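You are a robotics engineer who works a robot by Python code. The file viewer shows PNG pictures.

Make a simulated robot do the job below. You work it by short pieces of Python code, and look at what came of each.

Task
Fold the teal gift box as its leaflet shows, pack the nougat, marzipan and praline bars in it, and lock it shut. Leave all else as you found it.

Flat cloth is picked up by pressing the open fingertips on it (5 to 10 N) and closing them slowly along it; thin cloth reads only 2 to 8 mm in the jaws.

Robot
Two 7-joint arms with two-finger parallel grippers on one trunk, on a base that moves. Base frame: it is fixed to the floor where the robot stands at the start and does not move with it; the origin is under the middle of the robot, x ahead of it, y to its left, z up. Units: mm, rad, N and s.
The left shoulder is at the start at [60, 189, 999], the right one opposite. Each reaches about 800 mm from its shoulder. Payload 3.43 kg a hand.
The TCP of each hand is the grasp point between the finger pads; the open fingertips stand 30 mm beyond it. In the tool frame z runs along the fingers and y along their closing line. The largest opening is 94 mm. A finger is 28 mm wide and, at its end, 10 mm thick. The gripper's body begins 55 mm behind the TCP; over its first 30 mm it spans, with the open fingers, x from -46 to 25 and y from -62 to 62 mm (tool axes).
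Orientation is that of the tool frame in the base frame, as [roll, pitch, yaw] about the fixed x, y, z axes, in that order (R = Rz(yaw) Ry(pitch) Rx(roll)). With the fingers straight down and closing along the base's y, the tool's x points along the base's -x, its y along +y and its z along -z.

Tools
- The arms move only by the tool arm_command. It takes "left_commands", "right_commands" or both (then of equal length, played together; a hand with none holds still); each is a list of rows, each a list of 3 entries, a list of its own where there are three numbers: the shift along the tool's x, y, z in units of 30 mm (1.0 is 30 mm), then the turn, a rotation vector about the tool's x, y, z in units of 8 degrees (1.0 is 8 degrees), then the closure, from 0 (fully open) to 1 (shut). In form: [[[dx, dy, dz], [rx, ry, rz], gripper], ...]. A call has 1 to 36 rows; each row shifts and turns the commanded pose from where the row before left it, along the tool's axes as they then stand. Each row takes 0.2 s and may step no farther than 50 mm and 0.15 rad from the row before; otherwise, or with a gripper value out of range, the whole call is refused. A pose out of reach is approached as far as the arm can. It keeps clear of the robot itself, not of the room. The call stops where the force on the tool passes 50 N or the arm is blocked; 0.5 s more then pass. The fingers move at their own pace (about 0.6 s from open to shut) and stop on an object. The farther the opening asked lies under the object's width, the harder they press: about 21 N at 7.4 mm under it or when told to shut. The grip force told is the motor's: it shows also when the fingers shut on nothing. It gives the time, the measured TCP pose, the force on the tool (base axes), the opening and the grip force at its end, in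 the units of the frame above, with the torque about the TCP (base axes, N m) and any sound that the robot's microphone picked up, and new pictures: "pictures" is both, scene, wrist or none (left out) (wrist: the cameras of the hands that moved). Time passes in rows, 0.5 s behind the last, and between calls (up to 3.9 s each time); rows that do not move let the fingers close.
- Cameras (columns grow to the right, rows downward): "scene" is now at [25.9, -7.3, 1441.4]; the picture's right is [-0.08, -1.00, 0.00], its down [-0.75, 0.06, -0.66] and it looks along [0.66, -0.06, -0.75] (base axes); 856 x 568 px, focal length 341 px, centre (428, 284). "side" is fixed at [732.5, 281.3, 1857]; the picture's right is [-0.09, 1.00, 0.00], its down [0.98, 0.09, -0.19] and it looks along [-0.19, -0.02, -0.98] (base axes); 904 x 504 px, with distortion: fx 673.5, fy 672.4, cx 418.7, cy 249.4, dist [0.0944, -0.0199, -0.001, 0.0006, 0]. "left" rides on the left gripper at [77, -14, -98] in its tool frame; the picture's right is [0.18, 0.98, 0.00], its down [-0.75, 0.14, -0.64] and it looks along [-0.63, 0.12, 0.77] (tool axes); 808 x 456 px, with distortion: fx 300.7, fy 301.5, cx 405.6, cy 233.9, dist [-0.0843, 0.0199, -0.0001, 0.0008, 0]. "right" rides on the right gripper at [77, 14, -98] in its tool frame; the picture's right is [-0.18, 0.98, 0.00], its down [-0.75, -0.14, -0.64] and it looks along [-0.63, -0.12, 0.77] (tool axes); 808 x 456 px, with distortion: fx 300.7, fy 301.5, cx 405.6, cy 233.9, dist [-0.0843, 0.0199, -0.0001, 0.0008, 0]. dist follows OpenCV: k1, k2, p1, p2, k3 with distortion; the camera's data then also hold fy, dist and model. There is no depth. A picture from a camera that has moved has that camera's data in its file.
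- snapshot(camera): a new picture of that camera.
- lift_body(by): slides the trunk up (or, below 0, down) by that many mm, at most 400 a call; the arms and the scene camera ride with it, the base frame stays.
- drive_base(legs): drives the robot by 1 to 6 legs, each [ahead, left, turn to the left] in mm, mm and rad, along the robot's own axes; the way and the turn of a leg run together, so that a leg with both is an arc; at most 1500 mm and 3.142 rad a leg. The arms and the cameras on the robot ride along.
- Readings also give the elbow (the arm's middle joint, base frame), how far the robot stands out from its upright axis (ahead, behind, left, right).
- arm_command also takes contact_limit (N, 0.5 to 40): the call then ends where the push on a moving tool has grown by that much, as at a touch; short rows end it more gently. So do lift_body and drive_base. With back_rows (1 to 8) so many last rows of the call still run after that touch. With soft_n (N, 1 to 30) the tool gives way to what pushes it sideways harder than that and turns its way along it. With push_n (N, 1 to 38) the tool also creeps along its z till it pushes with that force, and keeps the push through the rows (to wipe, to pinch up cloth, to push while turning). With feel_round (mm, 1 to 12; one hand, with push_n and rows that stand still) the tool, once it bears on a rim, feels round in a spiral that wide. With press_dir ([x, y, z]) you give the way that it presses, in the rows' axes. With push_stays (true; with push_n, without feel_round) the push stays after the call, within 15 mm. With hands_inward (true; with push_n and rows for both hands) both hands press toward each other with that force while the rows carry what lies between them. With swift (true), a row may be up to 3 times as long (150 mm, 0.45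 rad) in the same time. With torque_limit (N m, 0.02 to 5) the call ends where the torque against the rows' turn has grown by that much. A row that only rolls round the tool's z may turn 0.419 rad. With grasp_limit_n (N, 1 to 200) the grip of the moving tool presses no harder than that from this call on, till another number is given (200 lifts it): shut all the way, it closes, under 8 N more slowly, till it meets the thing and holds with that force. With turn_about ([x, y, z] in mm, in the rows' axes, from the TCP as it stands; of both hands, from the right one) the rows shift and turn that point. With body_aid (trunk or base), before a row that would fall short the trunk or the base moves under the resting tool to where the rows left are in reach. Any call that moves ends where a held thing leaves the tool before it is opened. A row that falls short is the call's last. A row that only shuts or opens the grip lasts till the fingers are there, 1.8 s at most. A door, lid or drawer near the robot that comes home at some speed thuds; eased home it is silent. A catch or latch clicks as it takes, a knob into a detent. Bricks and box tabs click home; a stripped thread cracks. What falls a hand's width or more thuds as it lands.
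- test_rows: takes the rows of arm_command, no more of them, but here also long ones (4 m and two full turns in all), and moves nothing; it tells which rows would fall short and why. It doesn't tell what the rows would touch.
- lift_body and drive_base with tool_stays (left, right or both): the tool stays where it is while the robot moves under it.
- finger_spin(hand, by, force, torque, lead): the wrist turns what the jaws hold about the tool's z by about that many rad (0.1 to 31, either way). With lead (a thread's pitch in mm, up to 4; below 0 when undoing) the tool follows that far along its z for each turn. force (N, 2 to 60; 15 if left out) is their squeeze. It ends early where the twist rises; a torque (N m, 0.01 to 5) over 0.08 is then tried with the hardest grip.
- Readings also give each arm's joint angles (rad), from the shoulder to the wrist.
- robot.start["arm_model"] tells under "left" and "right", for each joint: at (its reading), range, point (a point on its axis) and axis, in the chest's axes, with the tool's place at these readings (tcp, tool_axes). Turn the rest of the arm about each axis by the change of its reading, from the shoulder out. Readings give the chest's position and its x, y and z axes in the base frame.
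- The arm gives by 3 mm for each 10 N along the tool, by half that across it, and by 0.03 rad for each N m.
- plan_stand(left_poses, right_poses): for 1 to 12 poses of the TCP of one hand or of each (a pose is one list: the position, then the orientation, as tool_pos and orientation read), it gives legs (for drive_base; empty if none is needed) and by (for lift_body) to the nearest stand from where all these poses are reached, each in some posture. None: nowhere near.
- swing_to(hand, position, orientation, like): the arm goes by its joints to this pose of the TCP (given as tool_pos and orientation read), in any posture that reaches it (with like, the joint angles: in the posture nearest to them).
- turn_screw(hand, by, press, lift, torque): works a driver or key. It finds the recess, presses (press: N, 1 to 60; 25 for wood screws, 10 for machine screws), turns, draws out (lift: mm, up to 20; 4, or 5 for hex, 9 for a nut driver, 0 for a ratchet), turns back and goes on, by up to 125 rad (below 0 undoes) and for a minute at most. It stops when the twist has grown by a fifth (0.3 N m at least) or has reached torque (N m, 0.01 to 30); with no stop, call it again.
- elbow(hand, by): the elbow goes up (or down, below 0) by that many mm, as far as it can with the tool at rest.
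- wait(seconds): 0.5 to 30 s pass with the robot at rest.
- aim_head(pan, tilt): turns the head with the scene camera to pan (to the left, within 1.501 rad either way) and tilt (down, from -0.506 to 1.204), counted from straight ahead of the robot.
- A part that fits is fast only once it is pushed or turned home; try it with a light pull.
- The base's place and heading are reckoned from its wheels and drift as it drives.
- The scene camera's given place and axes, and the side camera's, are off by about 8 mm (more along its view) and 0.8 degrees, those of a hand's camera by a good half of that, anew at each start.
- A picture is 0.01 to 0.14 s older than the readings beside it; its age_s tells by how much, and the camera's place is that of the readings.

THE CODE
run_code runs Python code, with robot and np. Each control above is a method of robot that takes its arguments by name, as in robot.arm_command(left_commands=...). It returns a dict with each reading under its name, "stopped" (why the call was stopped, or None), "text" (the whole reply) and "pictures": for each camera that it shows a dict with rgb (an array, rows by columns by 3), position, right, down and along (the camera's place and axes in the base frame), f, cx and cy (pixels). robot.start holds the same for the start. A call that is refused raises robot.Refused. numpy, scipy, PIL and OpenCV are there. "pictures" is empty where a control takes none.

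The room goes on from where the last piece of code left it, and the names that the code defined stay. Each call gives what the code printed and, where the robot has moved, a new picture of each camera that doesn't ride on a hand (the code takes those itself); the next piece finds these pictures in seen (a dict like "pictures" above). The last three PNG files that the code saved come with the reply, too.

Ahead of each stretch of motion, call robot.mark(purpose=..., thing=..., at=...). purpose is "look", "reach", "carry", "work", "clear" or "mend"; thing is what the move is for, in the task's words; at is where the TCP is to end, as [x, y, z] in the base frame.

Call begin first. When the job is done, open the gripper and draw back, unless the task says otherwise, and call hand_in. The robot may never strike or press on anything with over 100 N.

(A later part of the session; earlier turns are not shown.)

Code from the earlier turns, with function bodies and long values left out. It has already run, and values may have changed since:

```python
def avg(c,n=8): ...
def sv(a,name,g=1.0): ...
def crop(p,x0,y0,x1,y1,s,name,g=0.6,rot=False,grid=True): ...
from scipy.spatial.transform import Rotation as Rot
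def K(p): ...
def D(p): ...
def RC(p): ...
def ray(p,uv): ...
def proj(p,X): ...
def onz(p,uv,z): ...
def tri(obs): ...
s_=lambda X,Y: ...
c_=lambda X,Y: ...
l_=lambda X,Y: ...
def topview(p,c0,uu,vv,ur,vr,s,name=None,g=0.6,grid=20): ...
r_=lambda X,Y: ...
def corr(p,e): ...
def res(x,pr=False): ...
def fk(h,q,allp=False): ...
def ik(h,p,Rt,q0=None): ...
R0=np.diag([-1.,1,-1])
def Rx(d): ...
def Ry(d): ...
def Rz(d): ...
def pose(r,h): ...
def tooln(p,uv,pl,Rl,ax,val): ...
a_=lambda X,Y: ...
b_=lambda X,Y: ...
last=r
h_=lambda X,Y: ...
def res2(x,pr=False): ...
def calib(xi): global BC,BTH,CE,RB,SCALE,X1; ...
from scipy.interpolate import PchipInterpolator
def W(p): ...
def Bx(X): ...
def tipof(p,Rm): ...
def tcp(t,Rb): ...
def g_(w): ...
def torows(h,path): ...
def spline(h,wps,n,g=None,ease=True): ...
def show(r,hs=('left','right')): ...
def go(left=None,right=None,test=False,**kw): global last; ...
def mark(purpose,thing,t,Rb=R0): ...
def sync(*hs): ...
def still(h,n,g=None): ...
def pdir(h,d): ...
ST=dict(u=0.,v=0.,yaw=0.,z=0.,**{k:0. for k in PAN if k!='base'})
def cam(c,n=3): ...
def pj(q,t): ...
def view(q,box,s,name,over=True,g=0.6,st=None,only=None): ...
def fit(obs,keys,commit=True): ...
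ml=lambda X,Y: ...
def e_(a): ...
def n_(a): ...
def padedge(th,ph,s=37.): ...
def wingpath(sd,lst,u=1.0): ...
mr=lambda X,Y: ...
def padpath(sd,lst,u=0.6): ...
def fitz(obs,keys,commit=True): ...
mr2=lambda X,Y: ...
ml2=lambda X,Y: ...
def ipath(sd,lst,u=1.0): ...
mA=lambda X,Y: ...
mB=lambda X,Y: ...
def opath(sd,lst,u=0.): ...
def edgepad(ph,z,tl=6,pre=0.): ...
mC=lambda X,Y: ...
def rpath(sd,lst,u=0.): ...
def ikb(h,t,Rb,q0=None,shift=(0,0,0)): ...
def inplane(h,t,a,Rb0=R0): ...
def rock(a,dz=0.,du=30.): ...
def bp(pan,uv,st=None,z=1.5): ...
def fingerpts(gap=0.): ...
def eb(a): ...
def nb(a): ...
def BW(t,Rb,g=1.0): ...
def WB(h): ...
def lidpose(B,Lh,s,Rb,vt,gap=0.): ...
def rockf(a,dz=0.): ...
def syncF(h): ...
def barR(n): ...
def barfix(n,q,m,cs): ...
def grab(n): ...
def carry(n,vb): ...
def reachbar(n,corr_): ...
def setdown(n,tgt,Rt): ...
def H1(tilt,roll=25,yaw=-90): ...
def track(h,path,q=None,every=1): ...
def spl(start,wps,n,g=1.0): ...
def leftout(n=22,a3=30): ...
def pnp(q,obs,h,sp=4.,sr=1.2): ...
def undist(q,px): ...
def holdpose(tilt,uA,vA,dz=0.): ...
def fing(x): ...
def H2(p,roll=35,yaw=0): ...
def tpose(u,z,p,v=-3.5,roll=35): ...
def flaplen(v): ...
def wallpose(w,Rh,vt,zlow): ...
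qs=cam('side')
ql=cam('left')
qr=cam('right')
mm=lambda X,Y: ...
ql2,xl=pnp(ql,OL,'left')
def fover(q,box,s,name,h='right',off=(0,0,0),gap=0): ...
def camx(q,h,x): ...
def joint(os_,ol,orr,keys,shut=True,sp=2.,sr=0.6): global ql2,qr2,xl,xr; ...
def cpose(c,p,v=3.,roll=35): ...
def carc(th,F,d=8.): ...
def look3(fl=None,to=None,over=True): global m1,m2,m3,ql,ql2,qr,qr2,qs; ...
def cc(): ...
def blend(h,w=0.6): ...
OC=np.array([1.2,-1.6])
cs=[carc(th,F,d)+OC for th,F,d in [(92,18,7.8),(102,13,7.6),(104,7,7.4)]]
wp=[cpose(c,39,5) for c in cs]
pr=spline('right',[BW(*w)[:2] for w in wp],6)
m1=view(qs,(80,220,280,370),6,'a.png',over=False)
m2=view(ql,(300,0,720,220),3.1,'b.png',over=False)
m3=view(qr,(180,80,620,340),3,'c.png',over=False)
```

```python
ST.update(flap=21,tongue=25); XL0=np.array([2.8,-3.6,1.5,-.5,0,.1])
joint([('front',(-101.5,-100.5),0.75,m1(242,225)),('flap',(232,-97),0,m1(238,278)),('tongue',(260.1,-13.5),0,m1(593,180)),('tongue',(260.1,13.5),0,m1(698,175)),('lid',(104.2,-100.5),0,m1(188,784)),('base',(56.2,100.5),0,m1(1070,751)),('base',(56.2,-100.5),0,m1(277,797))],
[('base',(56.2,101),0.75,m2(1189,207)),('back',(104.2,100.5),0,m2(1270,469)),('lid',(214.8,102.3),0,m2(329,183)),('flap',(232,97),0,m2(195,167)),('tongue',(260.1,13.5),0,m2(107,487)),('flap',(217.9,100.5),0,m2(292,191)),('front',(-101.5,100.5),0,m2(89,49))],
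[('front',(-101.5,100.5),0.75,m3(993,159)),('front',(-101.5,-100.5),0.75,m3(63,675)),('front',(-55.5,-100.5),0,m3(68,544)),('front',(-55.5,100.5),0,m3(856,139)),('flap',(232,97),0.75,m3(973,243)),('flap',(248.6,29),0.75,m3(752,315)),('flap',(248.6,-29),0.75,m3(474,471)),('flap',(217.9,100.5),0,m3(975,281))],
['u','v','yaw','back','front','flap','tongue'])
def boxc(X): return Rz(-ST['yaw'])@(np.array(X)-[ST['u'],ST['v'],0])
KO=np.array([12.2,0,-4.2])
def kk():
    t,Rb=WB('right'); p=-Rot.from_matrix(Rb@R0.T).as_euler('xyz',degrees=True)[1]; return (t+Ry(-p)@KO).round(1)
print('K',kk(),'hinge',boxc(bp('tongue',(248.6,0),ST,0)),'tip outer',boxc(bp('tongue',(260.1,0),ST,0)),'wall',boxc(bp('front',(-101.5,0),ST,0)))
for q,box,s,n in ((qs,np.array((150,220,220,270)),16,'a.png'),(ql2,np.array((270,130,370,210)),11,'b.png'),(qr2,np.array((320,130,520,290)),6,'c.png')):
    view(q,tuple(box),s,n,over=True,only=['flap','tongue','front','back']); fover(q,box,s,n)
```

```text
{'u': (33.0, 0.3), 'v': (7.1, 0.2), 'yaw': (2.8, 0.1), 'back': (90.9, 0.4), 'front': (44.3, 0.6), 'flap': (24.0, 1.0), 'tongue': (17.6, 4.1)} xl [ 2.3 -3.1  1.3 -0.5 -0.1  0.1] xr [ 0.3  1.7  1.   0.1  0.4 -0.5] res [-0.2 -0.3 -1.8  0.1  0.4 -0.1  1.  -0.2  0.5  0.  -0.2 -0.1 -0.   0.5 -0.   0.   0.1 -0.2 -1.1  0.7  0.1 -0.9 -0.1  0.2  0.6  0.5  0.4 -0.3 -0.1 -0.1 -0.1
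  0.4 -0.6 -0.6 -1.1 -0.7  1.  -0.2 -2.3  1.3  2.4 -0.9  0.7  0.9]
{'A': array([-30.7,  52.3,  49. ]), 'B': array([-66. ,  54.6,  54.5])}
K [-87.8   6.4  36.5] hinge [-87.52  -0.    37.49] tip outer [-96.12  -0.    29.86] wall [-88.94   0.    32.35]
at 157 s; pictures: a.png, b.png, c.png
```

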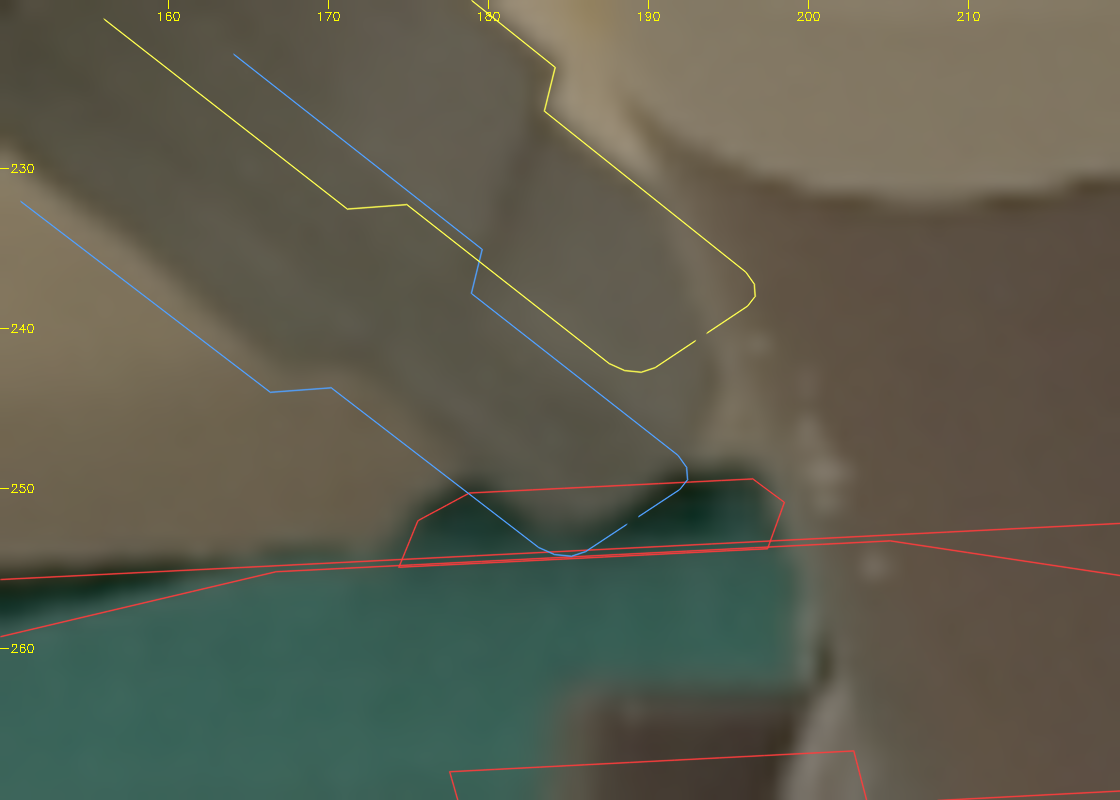

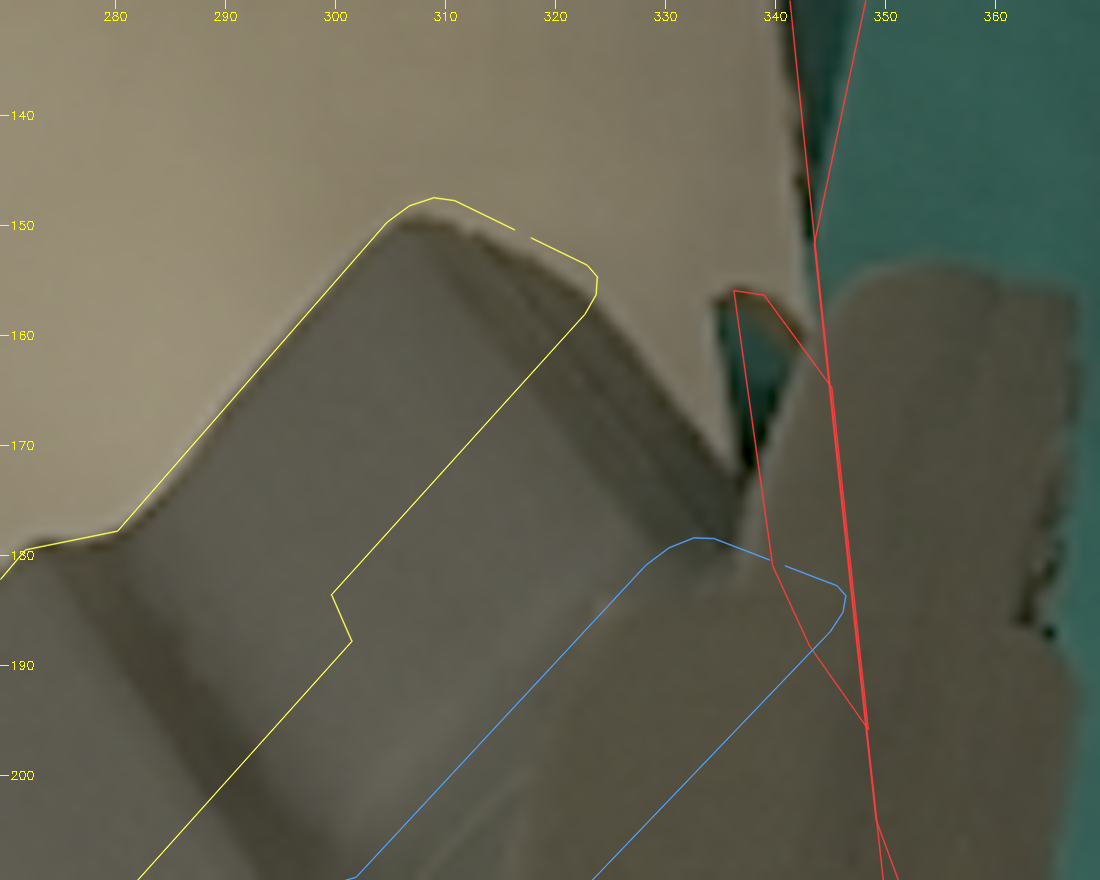

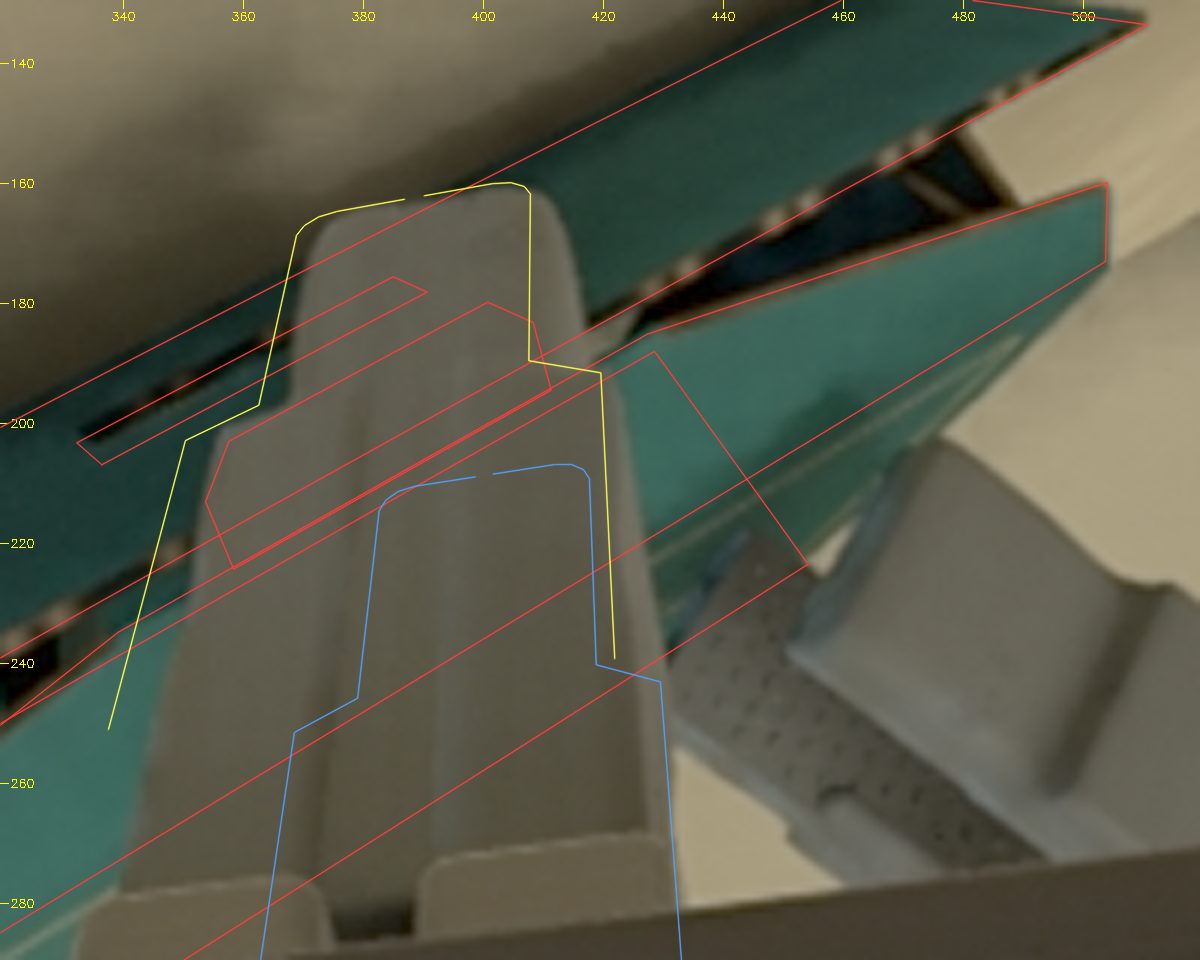

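```python
def kpose(u,z,p,v=6.,roll=35):
    o=Ry(-p)@KO; return np.array([u-o[0],v,z-o[2]]),H2(p,roll)
blend('right',0.6)
wp=[kpose(*k) for k in [(-91.7,33.6,26),(-95.3,30.3,13),(-95.3,27,9),(-93,26.8,10),(-90.8,28.8,15)]]
pr=spline('right',[BW(*w)[:2] for w in wp],13)
print(np.array([boxc(p[0]+p[1]@np.array([-12.2,-7.3,0])) for p in pr]).round(1))
```

```text
[[-88.5   0.2  35.8]
 [-89.1   0.1  35.4]
 [-89.9   0.   34.9]
 [-90.8   0.   34.4]
 [-91.7   0.   33.7]
 [-92.8   0.   32.9]
 [-94.    0.   32. ]
 [-94.9   0.   31.1]
 [-95.3   0.   30.2]
 [-95.3   0.   27.5]
 [-92.2   0.   27.1]
 [-91.1   0.   27.8]
 [-90.8   0.   28.8]]
at 157 s; pictures: none, as the robot has not moved
```

```python
def kpath(ks): return [BW(*kpose(*k)) for k in ks]
pr=kpath([(-89.2,35.4,34),(-91,34,28),(-93,32.4,21.5),(-94.7,30.9,15),(-95.4,29.2,11),(-95.4,27.3,9),(-94.6,26.2,9),(-93.2,26.4,10),(-91.9,27.4,12),(-90.6,28.8,15)])
mark('mend','tongue of the teal gift box',pr[-1][0],pr[-1][1])
r=go(right=pr+pr[-1:]*2,contact_limit=5)
look3(10,65); print(kk())
fover(ql2,np.array((240,30,440,230)),5,'b.png'); fover(qs,np.array((110,190,230,290)),9,'a.png')
```

```text
t 158.9 stopped: stopped in row 7 (right hand): the force on the tool changed by as much as was asked; the commanded pose now lies on the row's line, as far along as the tool got
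left tip [-17.55  46.4   59.04] cmd [-19.77  46.82  58.07] rpy [ -9.95 -24.64 -86.18] F [ 3.75  1.34 11.7 ] T [ 0.01 -0.34  0.02] w 33.3 0.9
right tip [-76.83   8.64  30.31] cmd [-76.83   8.64  30.31] rpy [35.1  -9.74  2.92] F [-2.75  0.67 -0.7 ] T [0.04 0.09 0.07] w 0.1 16.3
  | right joints allow a turn about the tool's z of: [1.92, -4.712]
  | stopped in row 7 (right hand): the force on the tool changed by as much as was asked; the commanded pose now lies on the row's line, as far along as the tool got
[-96.9   6.9  28.2]
at 159 s; pictures: scene, side, c.png, b.png, a.png
```

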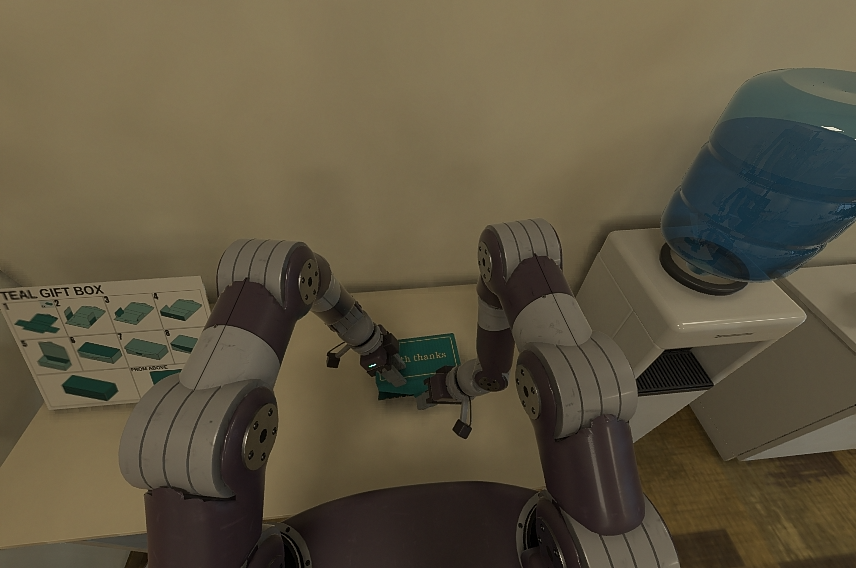

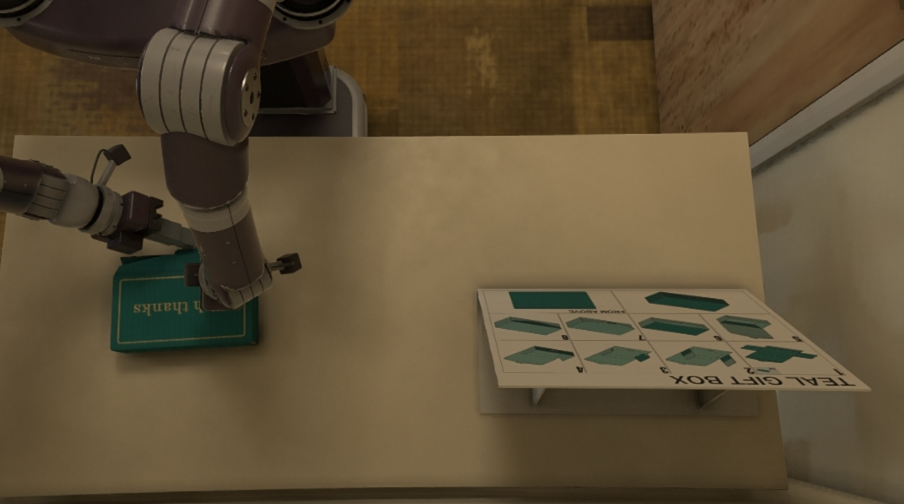

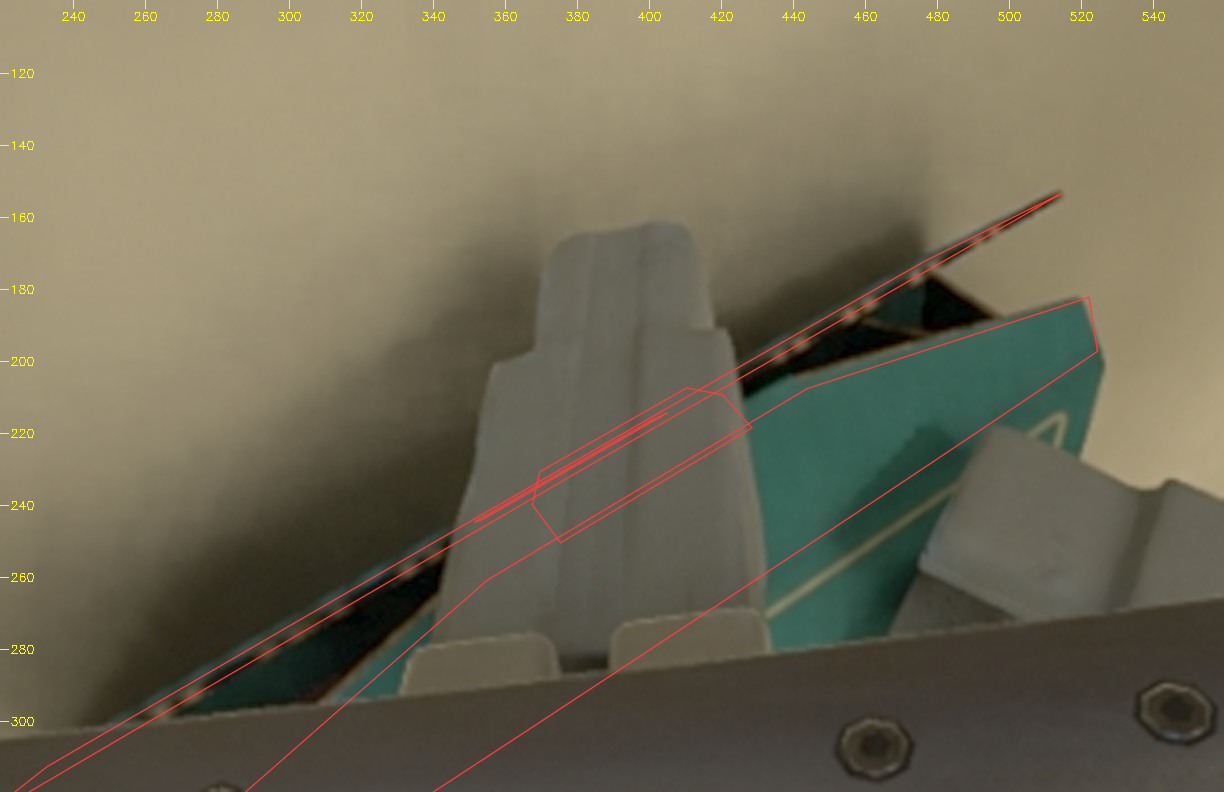

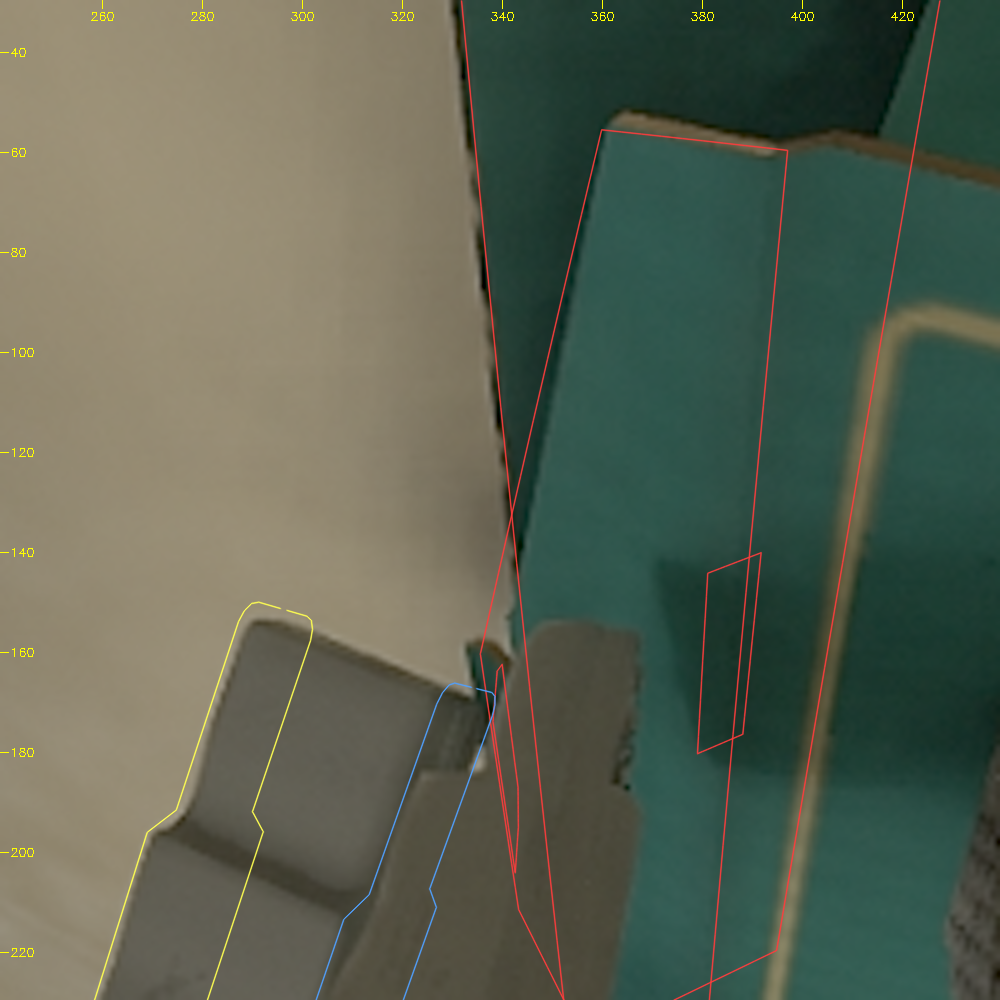

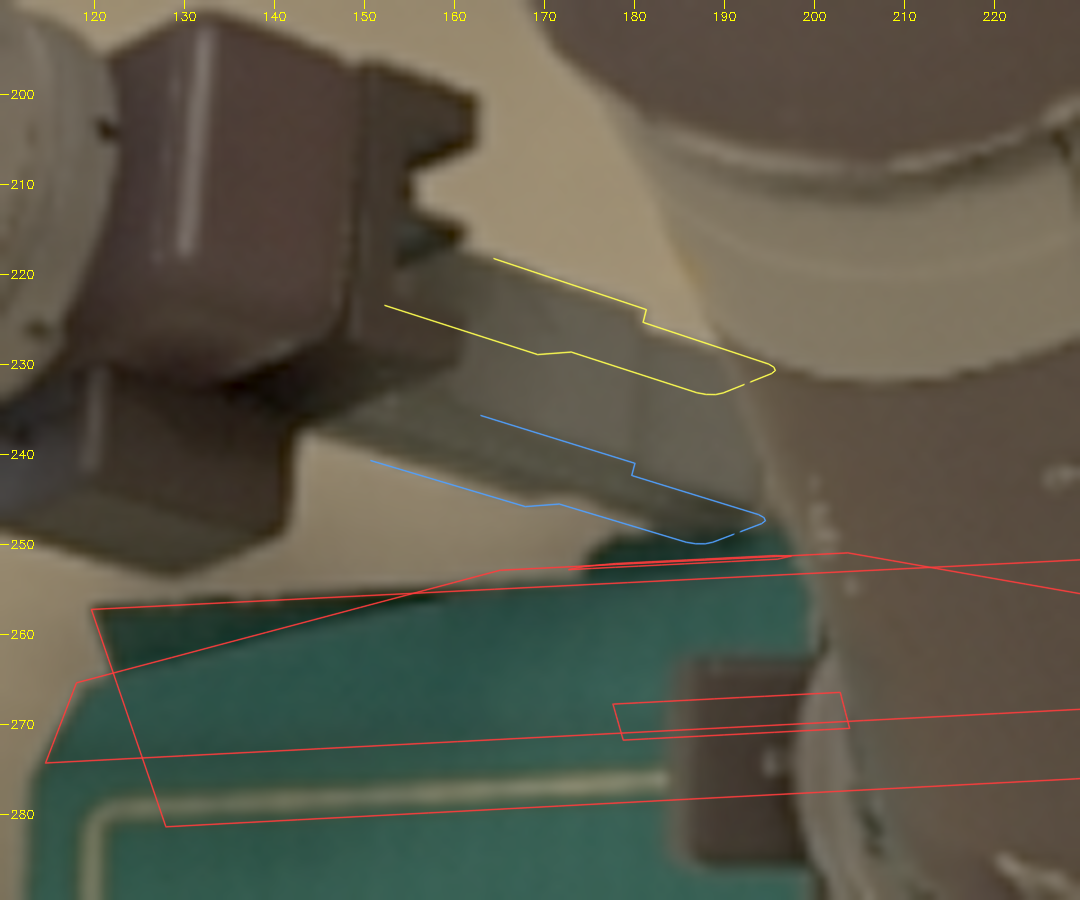

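```python
t,Rb=tipof(*pose(last,'left'))
mark('work','lid of the teal gift box',t,Rb)
r=go(left=still('left',5),push_n=22,press_dir=pdir('left',[0,0,-1]),push_stays=True)
look3(22,18); print(kk())
m2=view(ql2,(300,135,360,185),18,'b.png',over=True,only=['flap','tongue','front'])
```

```text
t 160.2 stopped: None
left tip [-17.35  46.41  58.62] cmd [-17.35  46.41  58.62] rpy [ -9.66 -24.64 -86.41] F [ 1.63  0.24 21.5 ] T [-0.   -0.45  0.01] w 32.7 0.0
right tip [-75.47   7.04  30.56] cmd [-76.83   8.64  30.31] rpy [35.1  -9.    2.52] F [-1.16  0.42  0.5 ] T [-0.    0.07  0.05] w 0.1 16.1
  | left_mean force: [1.93, 1.12, 19.89]
  | right_mean force: [-1.28, 0.51, 0.61]
  | left joints allow a turn about the tool's z of: [4.189, -1.92]
[-95.6   5.2  28.3]
at 160 s; pictures: scene, side, a.png, c.png, b.png
```

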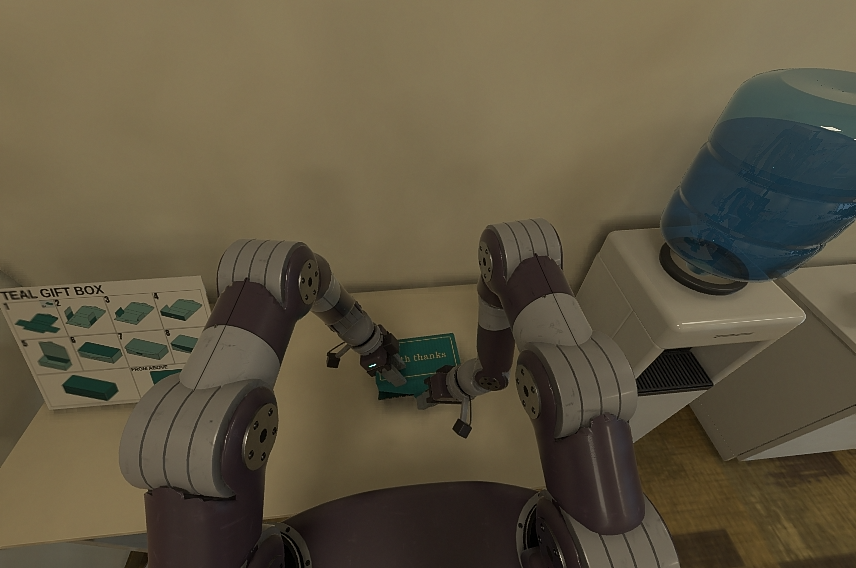

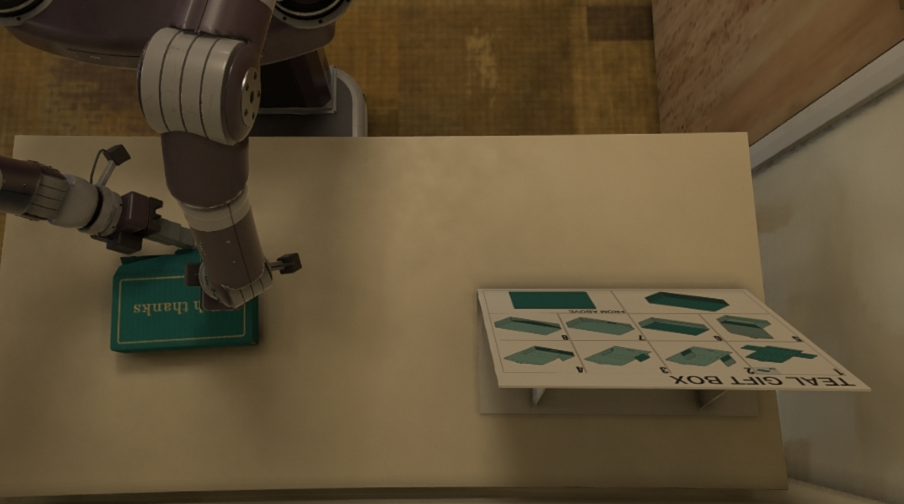

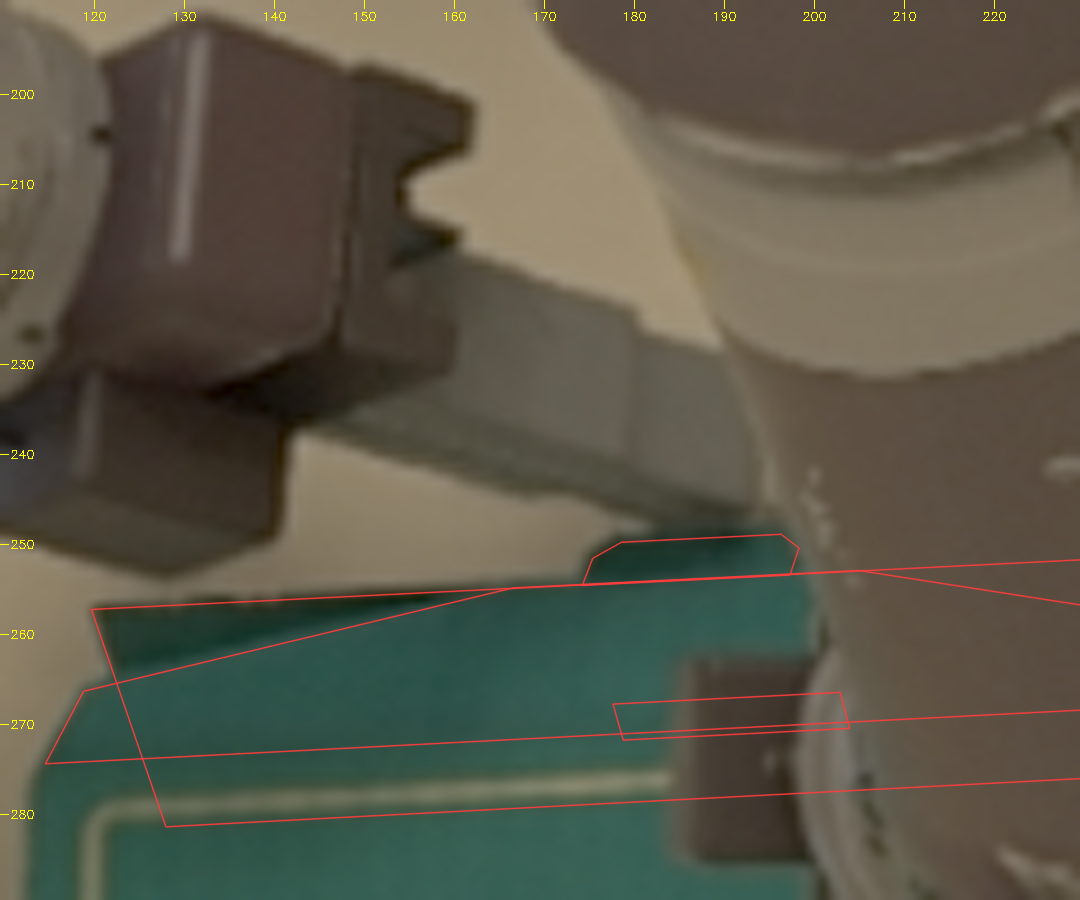

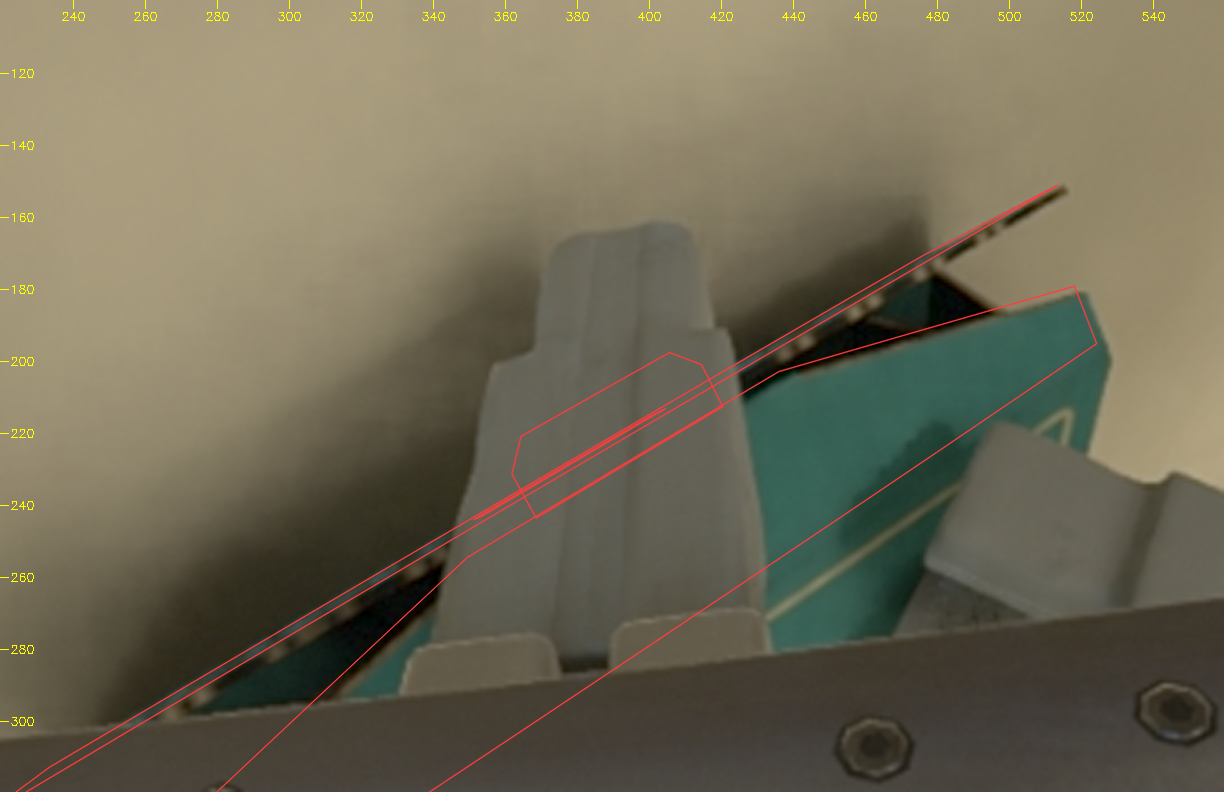

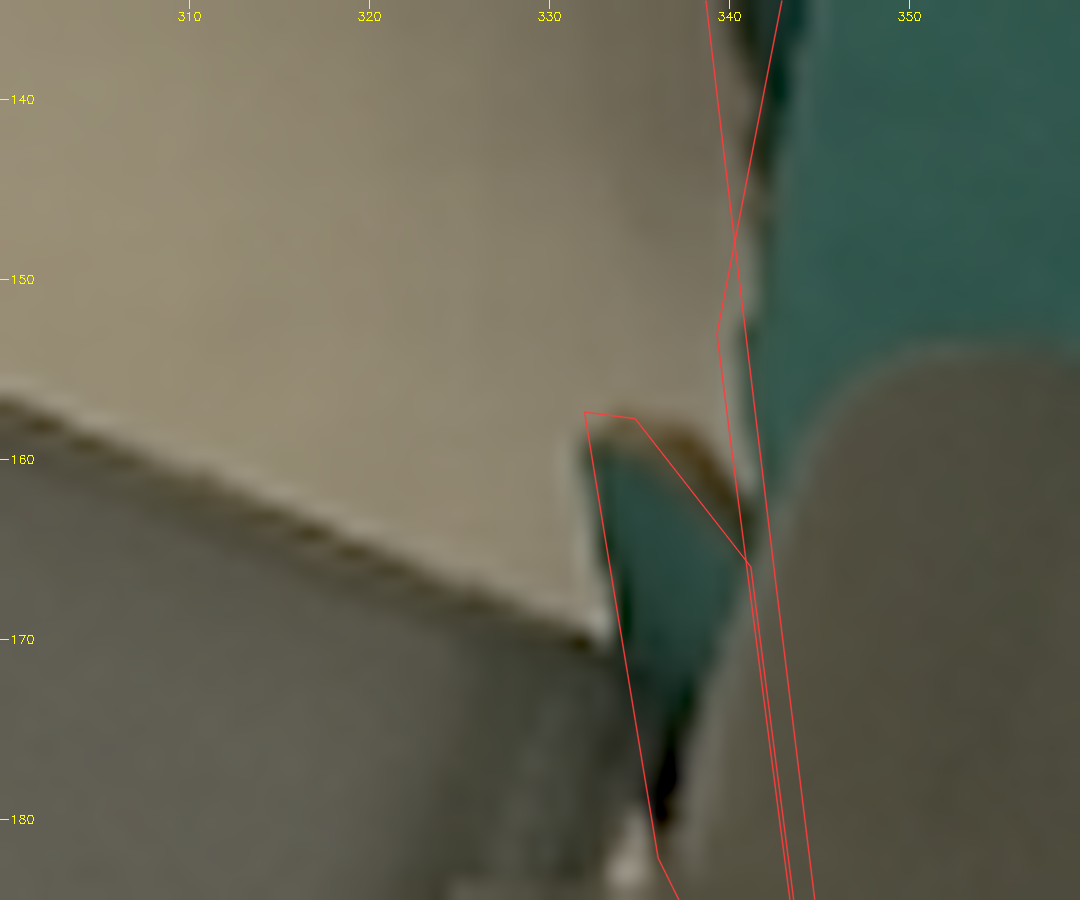

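```python
syncF('right')
pr=kpath([(-94.6,28,9),(-93.6,27.9,10),(-92.5,28,11),(-91.4,28.4,12.5),(-90.3,29.1,14),(-89.3,30,16)])
mark('work','tongue of the teal gift box',pr[-1][0],pr[-1][1])
r=go(right=pr+pr[-1:]*2,contact_limit=12)
look3(8,70); print(kk())
fover(ql2,np.array((240,30,440,230)),5,'b.png'); fover(qs,np.array((110,190,230,290)),9,'a.png')
```

```text
t 162.3 stopped: None
left tip [-16.74  46.35  58.62] cmd [-17.35  46.41  58.62] rpy [ -9.66 -24.64 -86.36] F [ 1.1  1.  22.9] T [ 0.04 -0.43  0.04] w 32.4 0.1
right tip [-69.91   8.44  30.81] cmd [-69.36   8.12  30.67] rpy [ 34.81 -15.93   3.21] F [-2.13 -0.19 -1.7 ] T [-0.04  0.09  0.02] w 0.1 16.7
  | left_mean force: [2.35, 1.76, 22.87]
  | right_mean force: [-5.99, -3.19, -2.51]
  | right joints allow a turn about the tool's z of: [2.094, -4.363]
[-89.8   6.3  30.1]
at 163 s; pictures: scene, side, c.png, b.png, a.png
```

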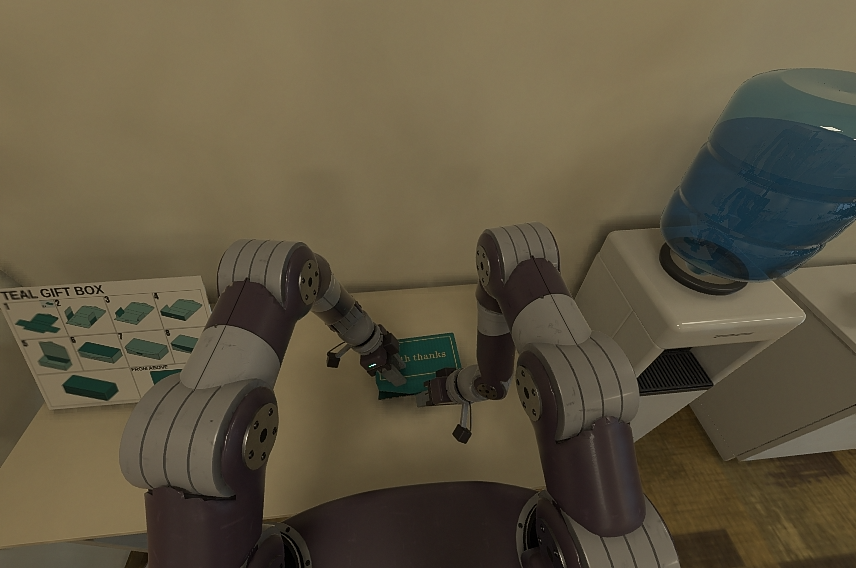

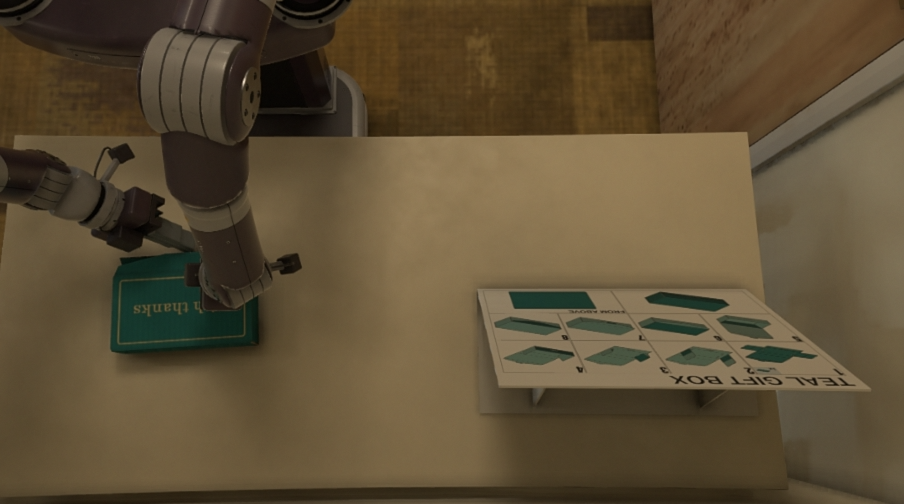

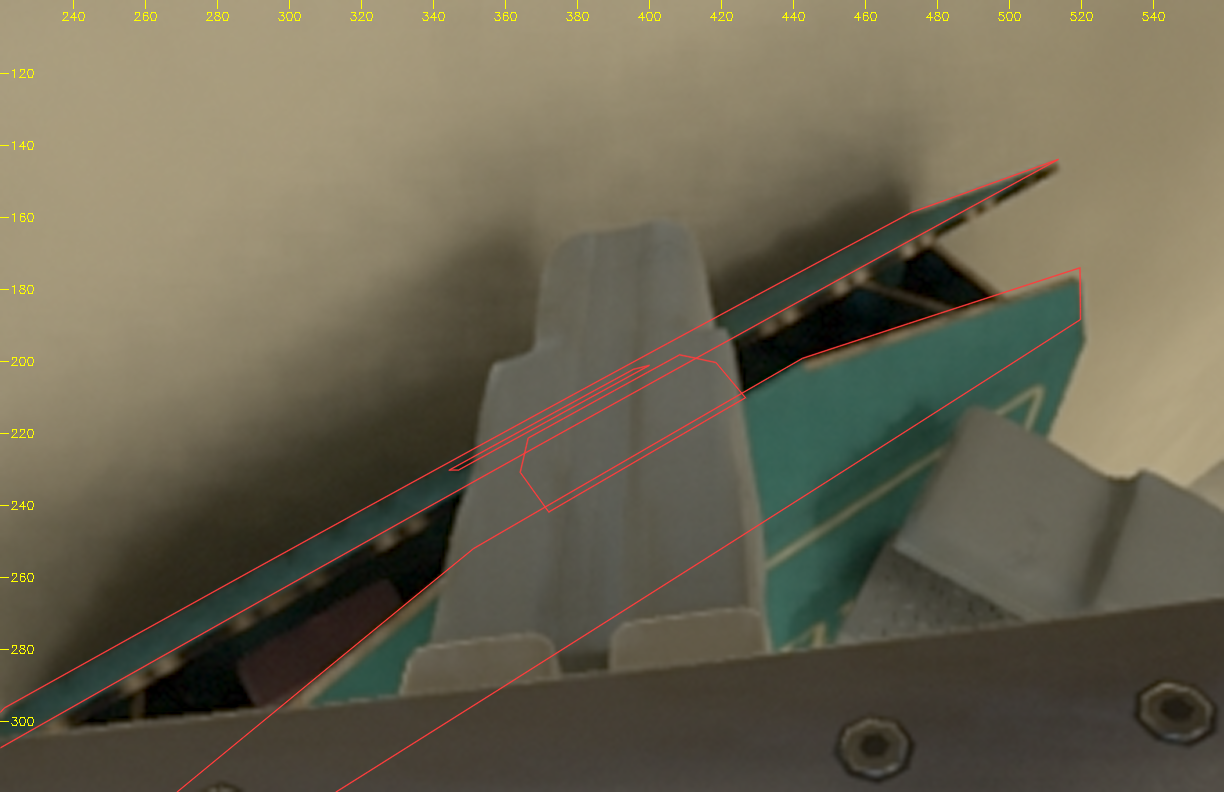

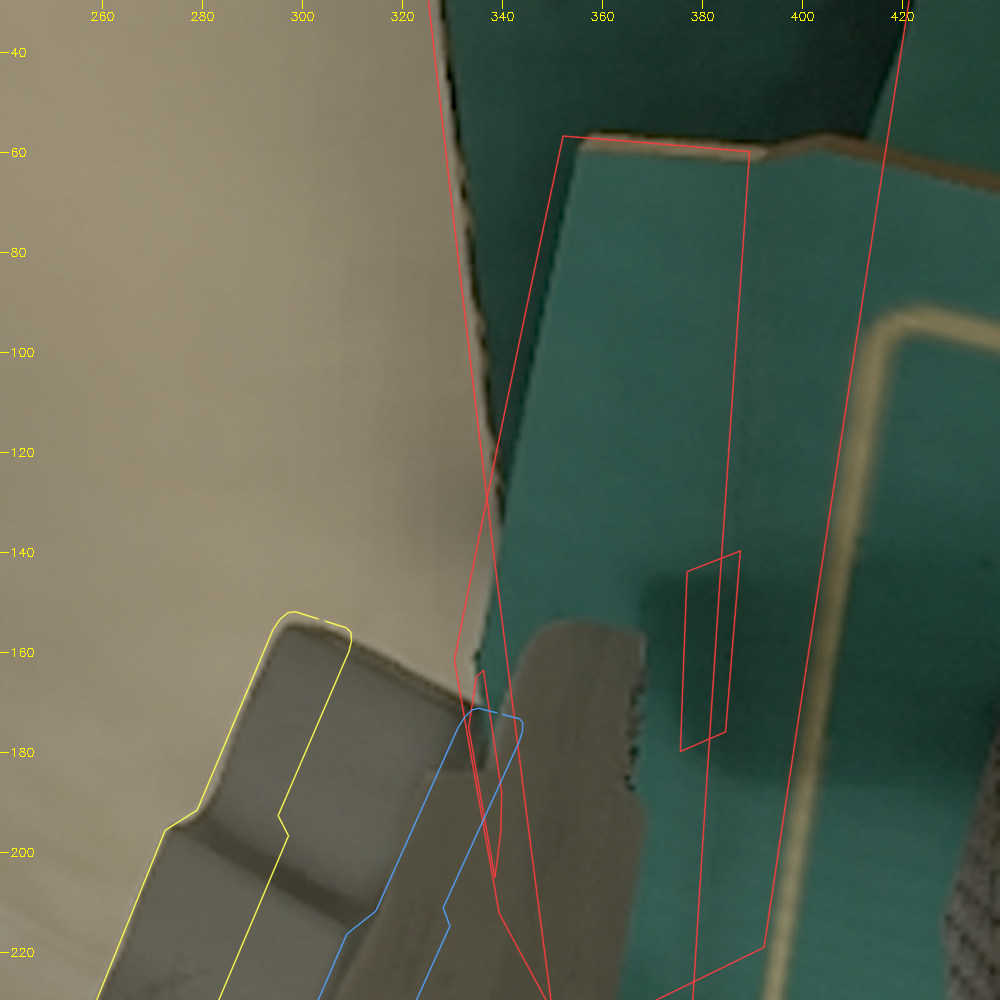

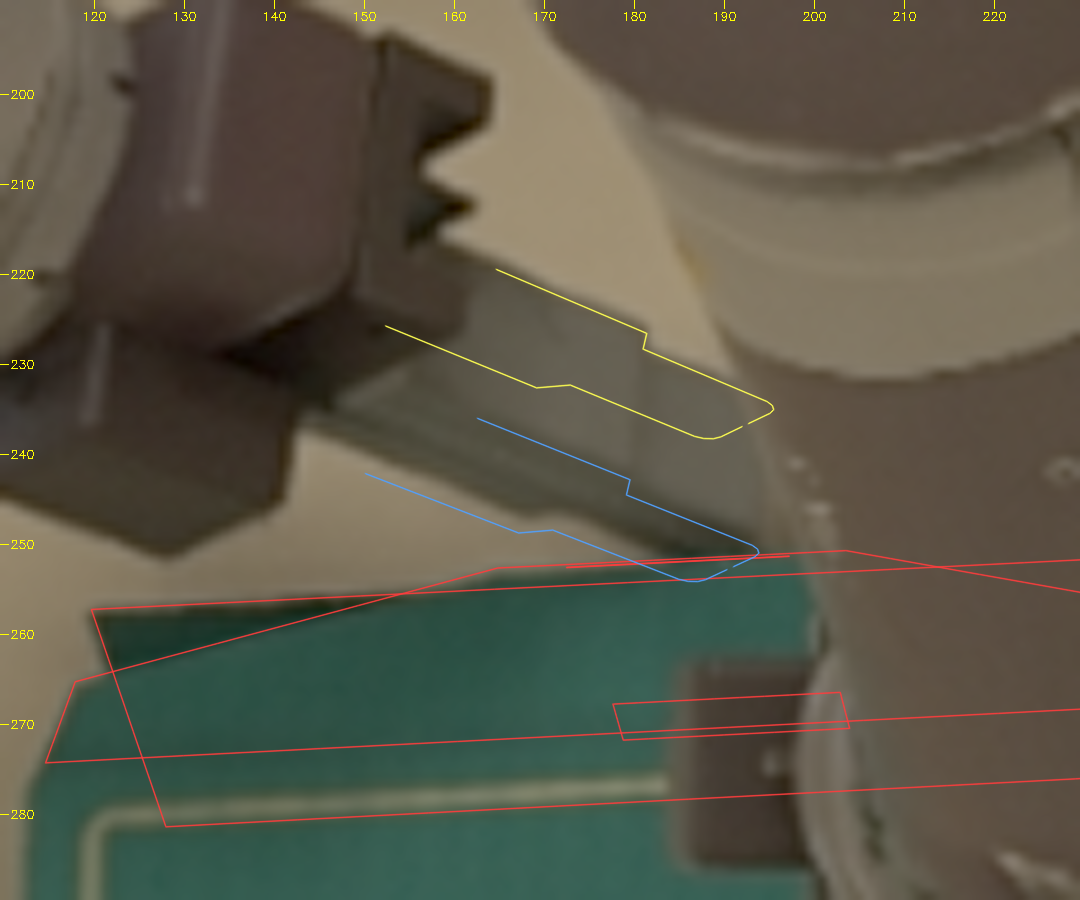

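```python
ST['u']+=0.8; ST['yaw']+=0.15
ks=np.array([(-90.1,30,16),(-88,31.8,23),(-85.3,33.8,31),(-81.8,36.4,38),(-78.8,38.5,42)])
s=np.linspace(0,4,16)[1:]; pr=kpath(PchipInterpolator(np.arange(5),ks)(s))
mark('work','tongue of the teal gift box',pr[-1][0],pr[-1][1])
r=go(right=pr+pr[-1:]*4,contact_limit=14)
xl=np.array([2.8,-3.3,1.3,-.5,.8,0]); look3(-3,135); print(kk())
fover(ql2,np.array((240,30,440,230)),5,'b.png'); fover(qs,np.array((110,190,230,290)),9,'a.png')
```

```text
t 166.6 stopped: None
left tip [-16.7   46.25  58.61] cmd [-17.35  46.41  58.62] rpy [ -9.55 -24.64 -86.41] F [ 3.15  1.4  22.2 ] T [ 0.02 -0.46  0.  ] w 32.9 0.1
right tip [-60.5    8.88  34.2 ] cmd [-57.07   8.44  33.46] rpy [ 34.98 -41.88   3.21] F [-5.24 -2.19  0.7 ] T [-0.06  0.05  0.08] w 0.1 16.0
  | left_mean force: [2.41, 1.42, 22.13]
  | right_mean force: [-5.22, -1.68, -0.04]
  | right joints allow a turn about the tool's z of: [2.793, -3.316]
[-82.2   6.6  39.2]
at 167 s; pictures: scene, side, c.png, b.png, a.png
```

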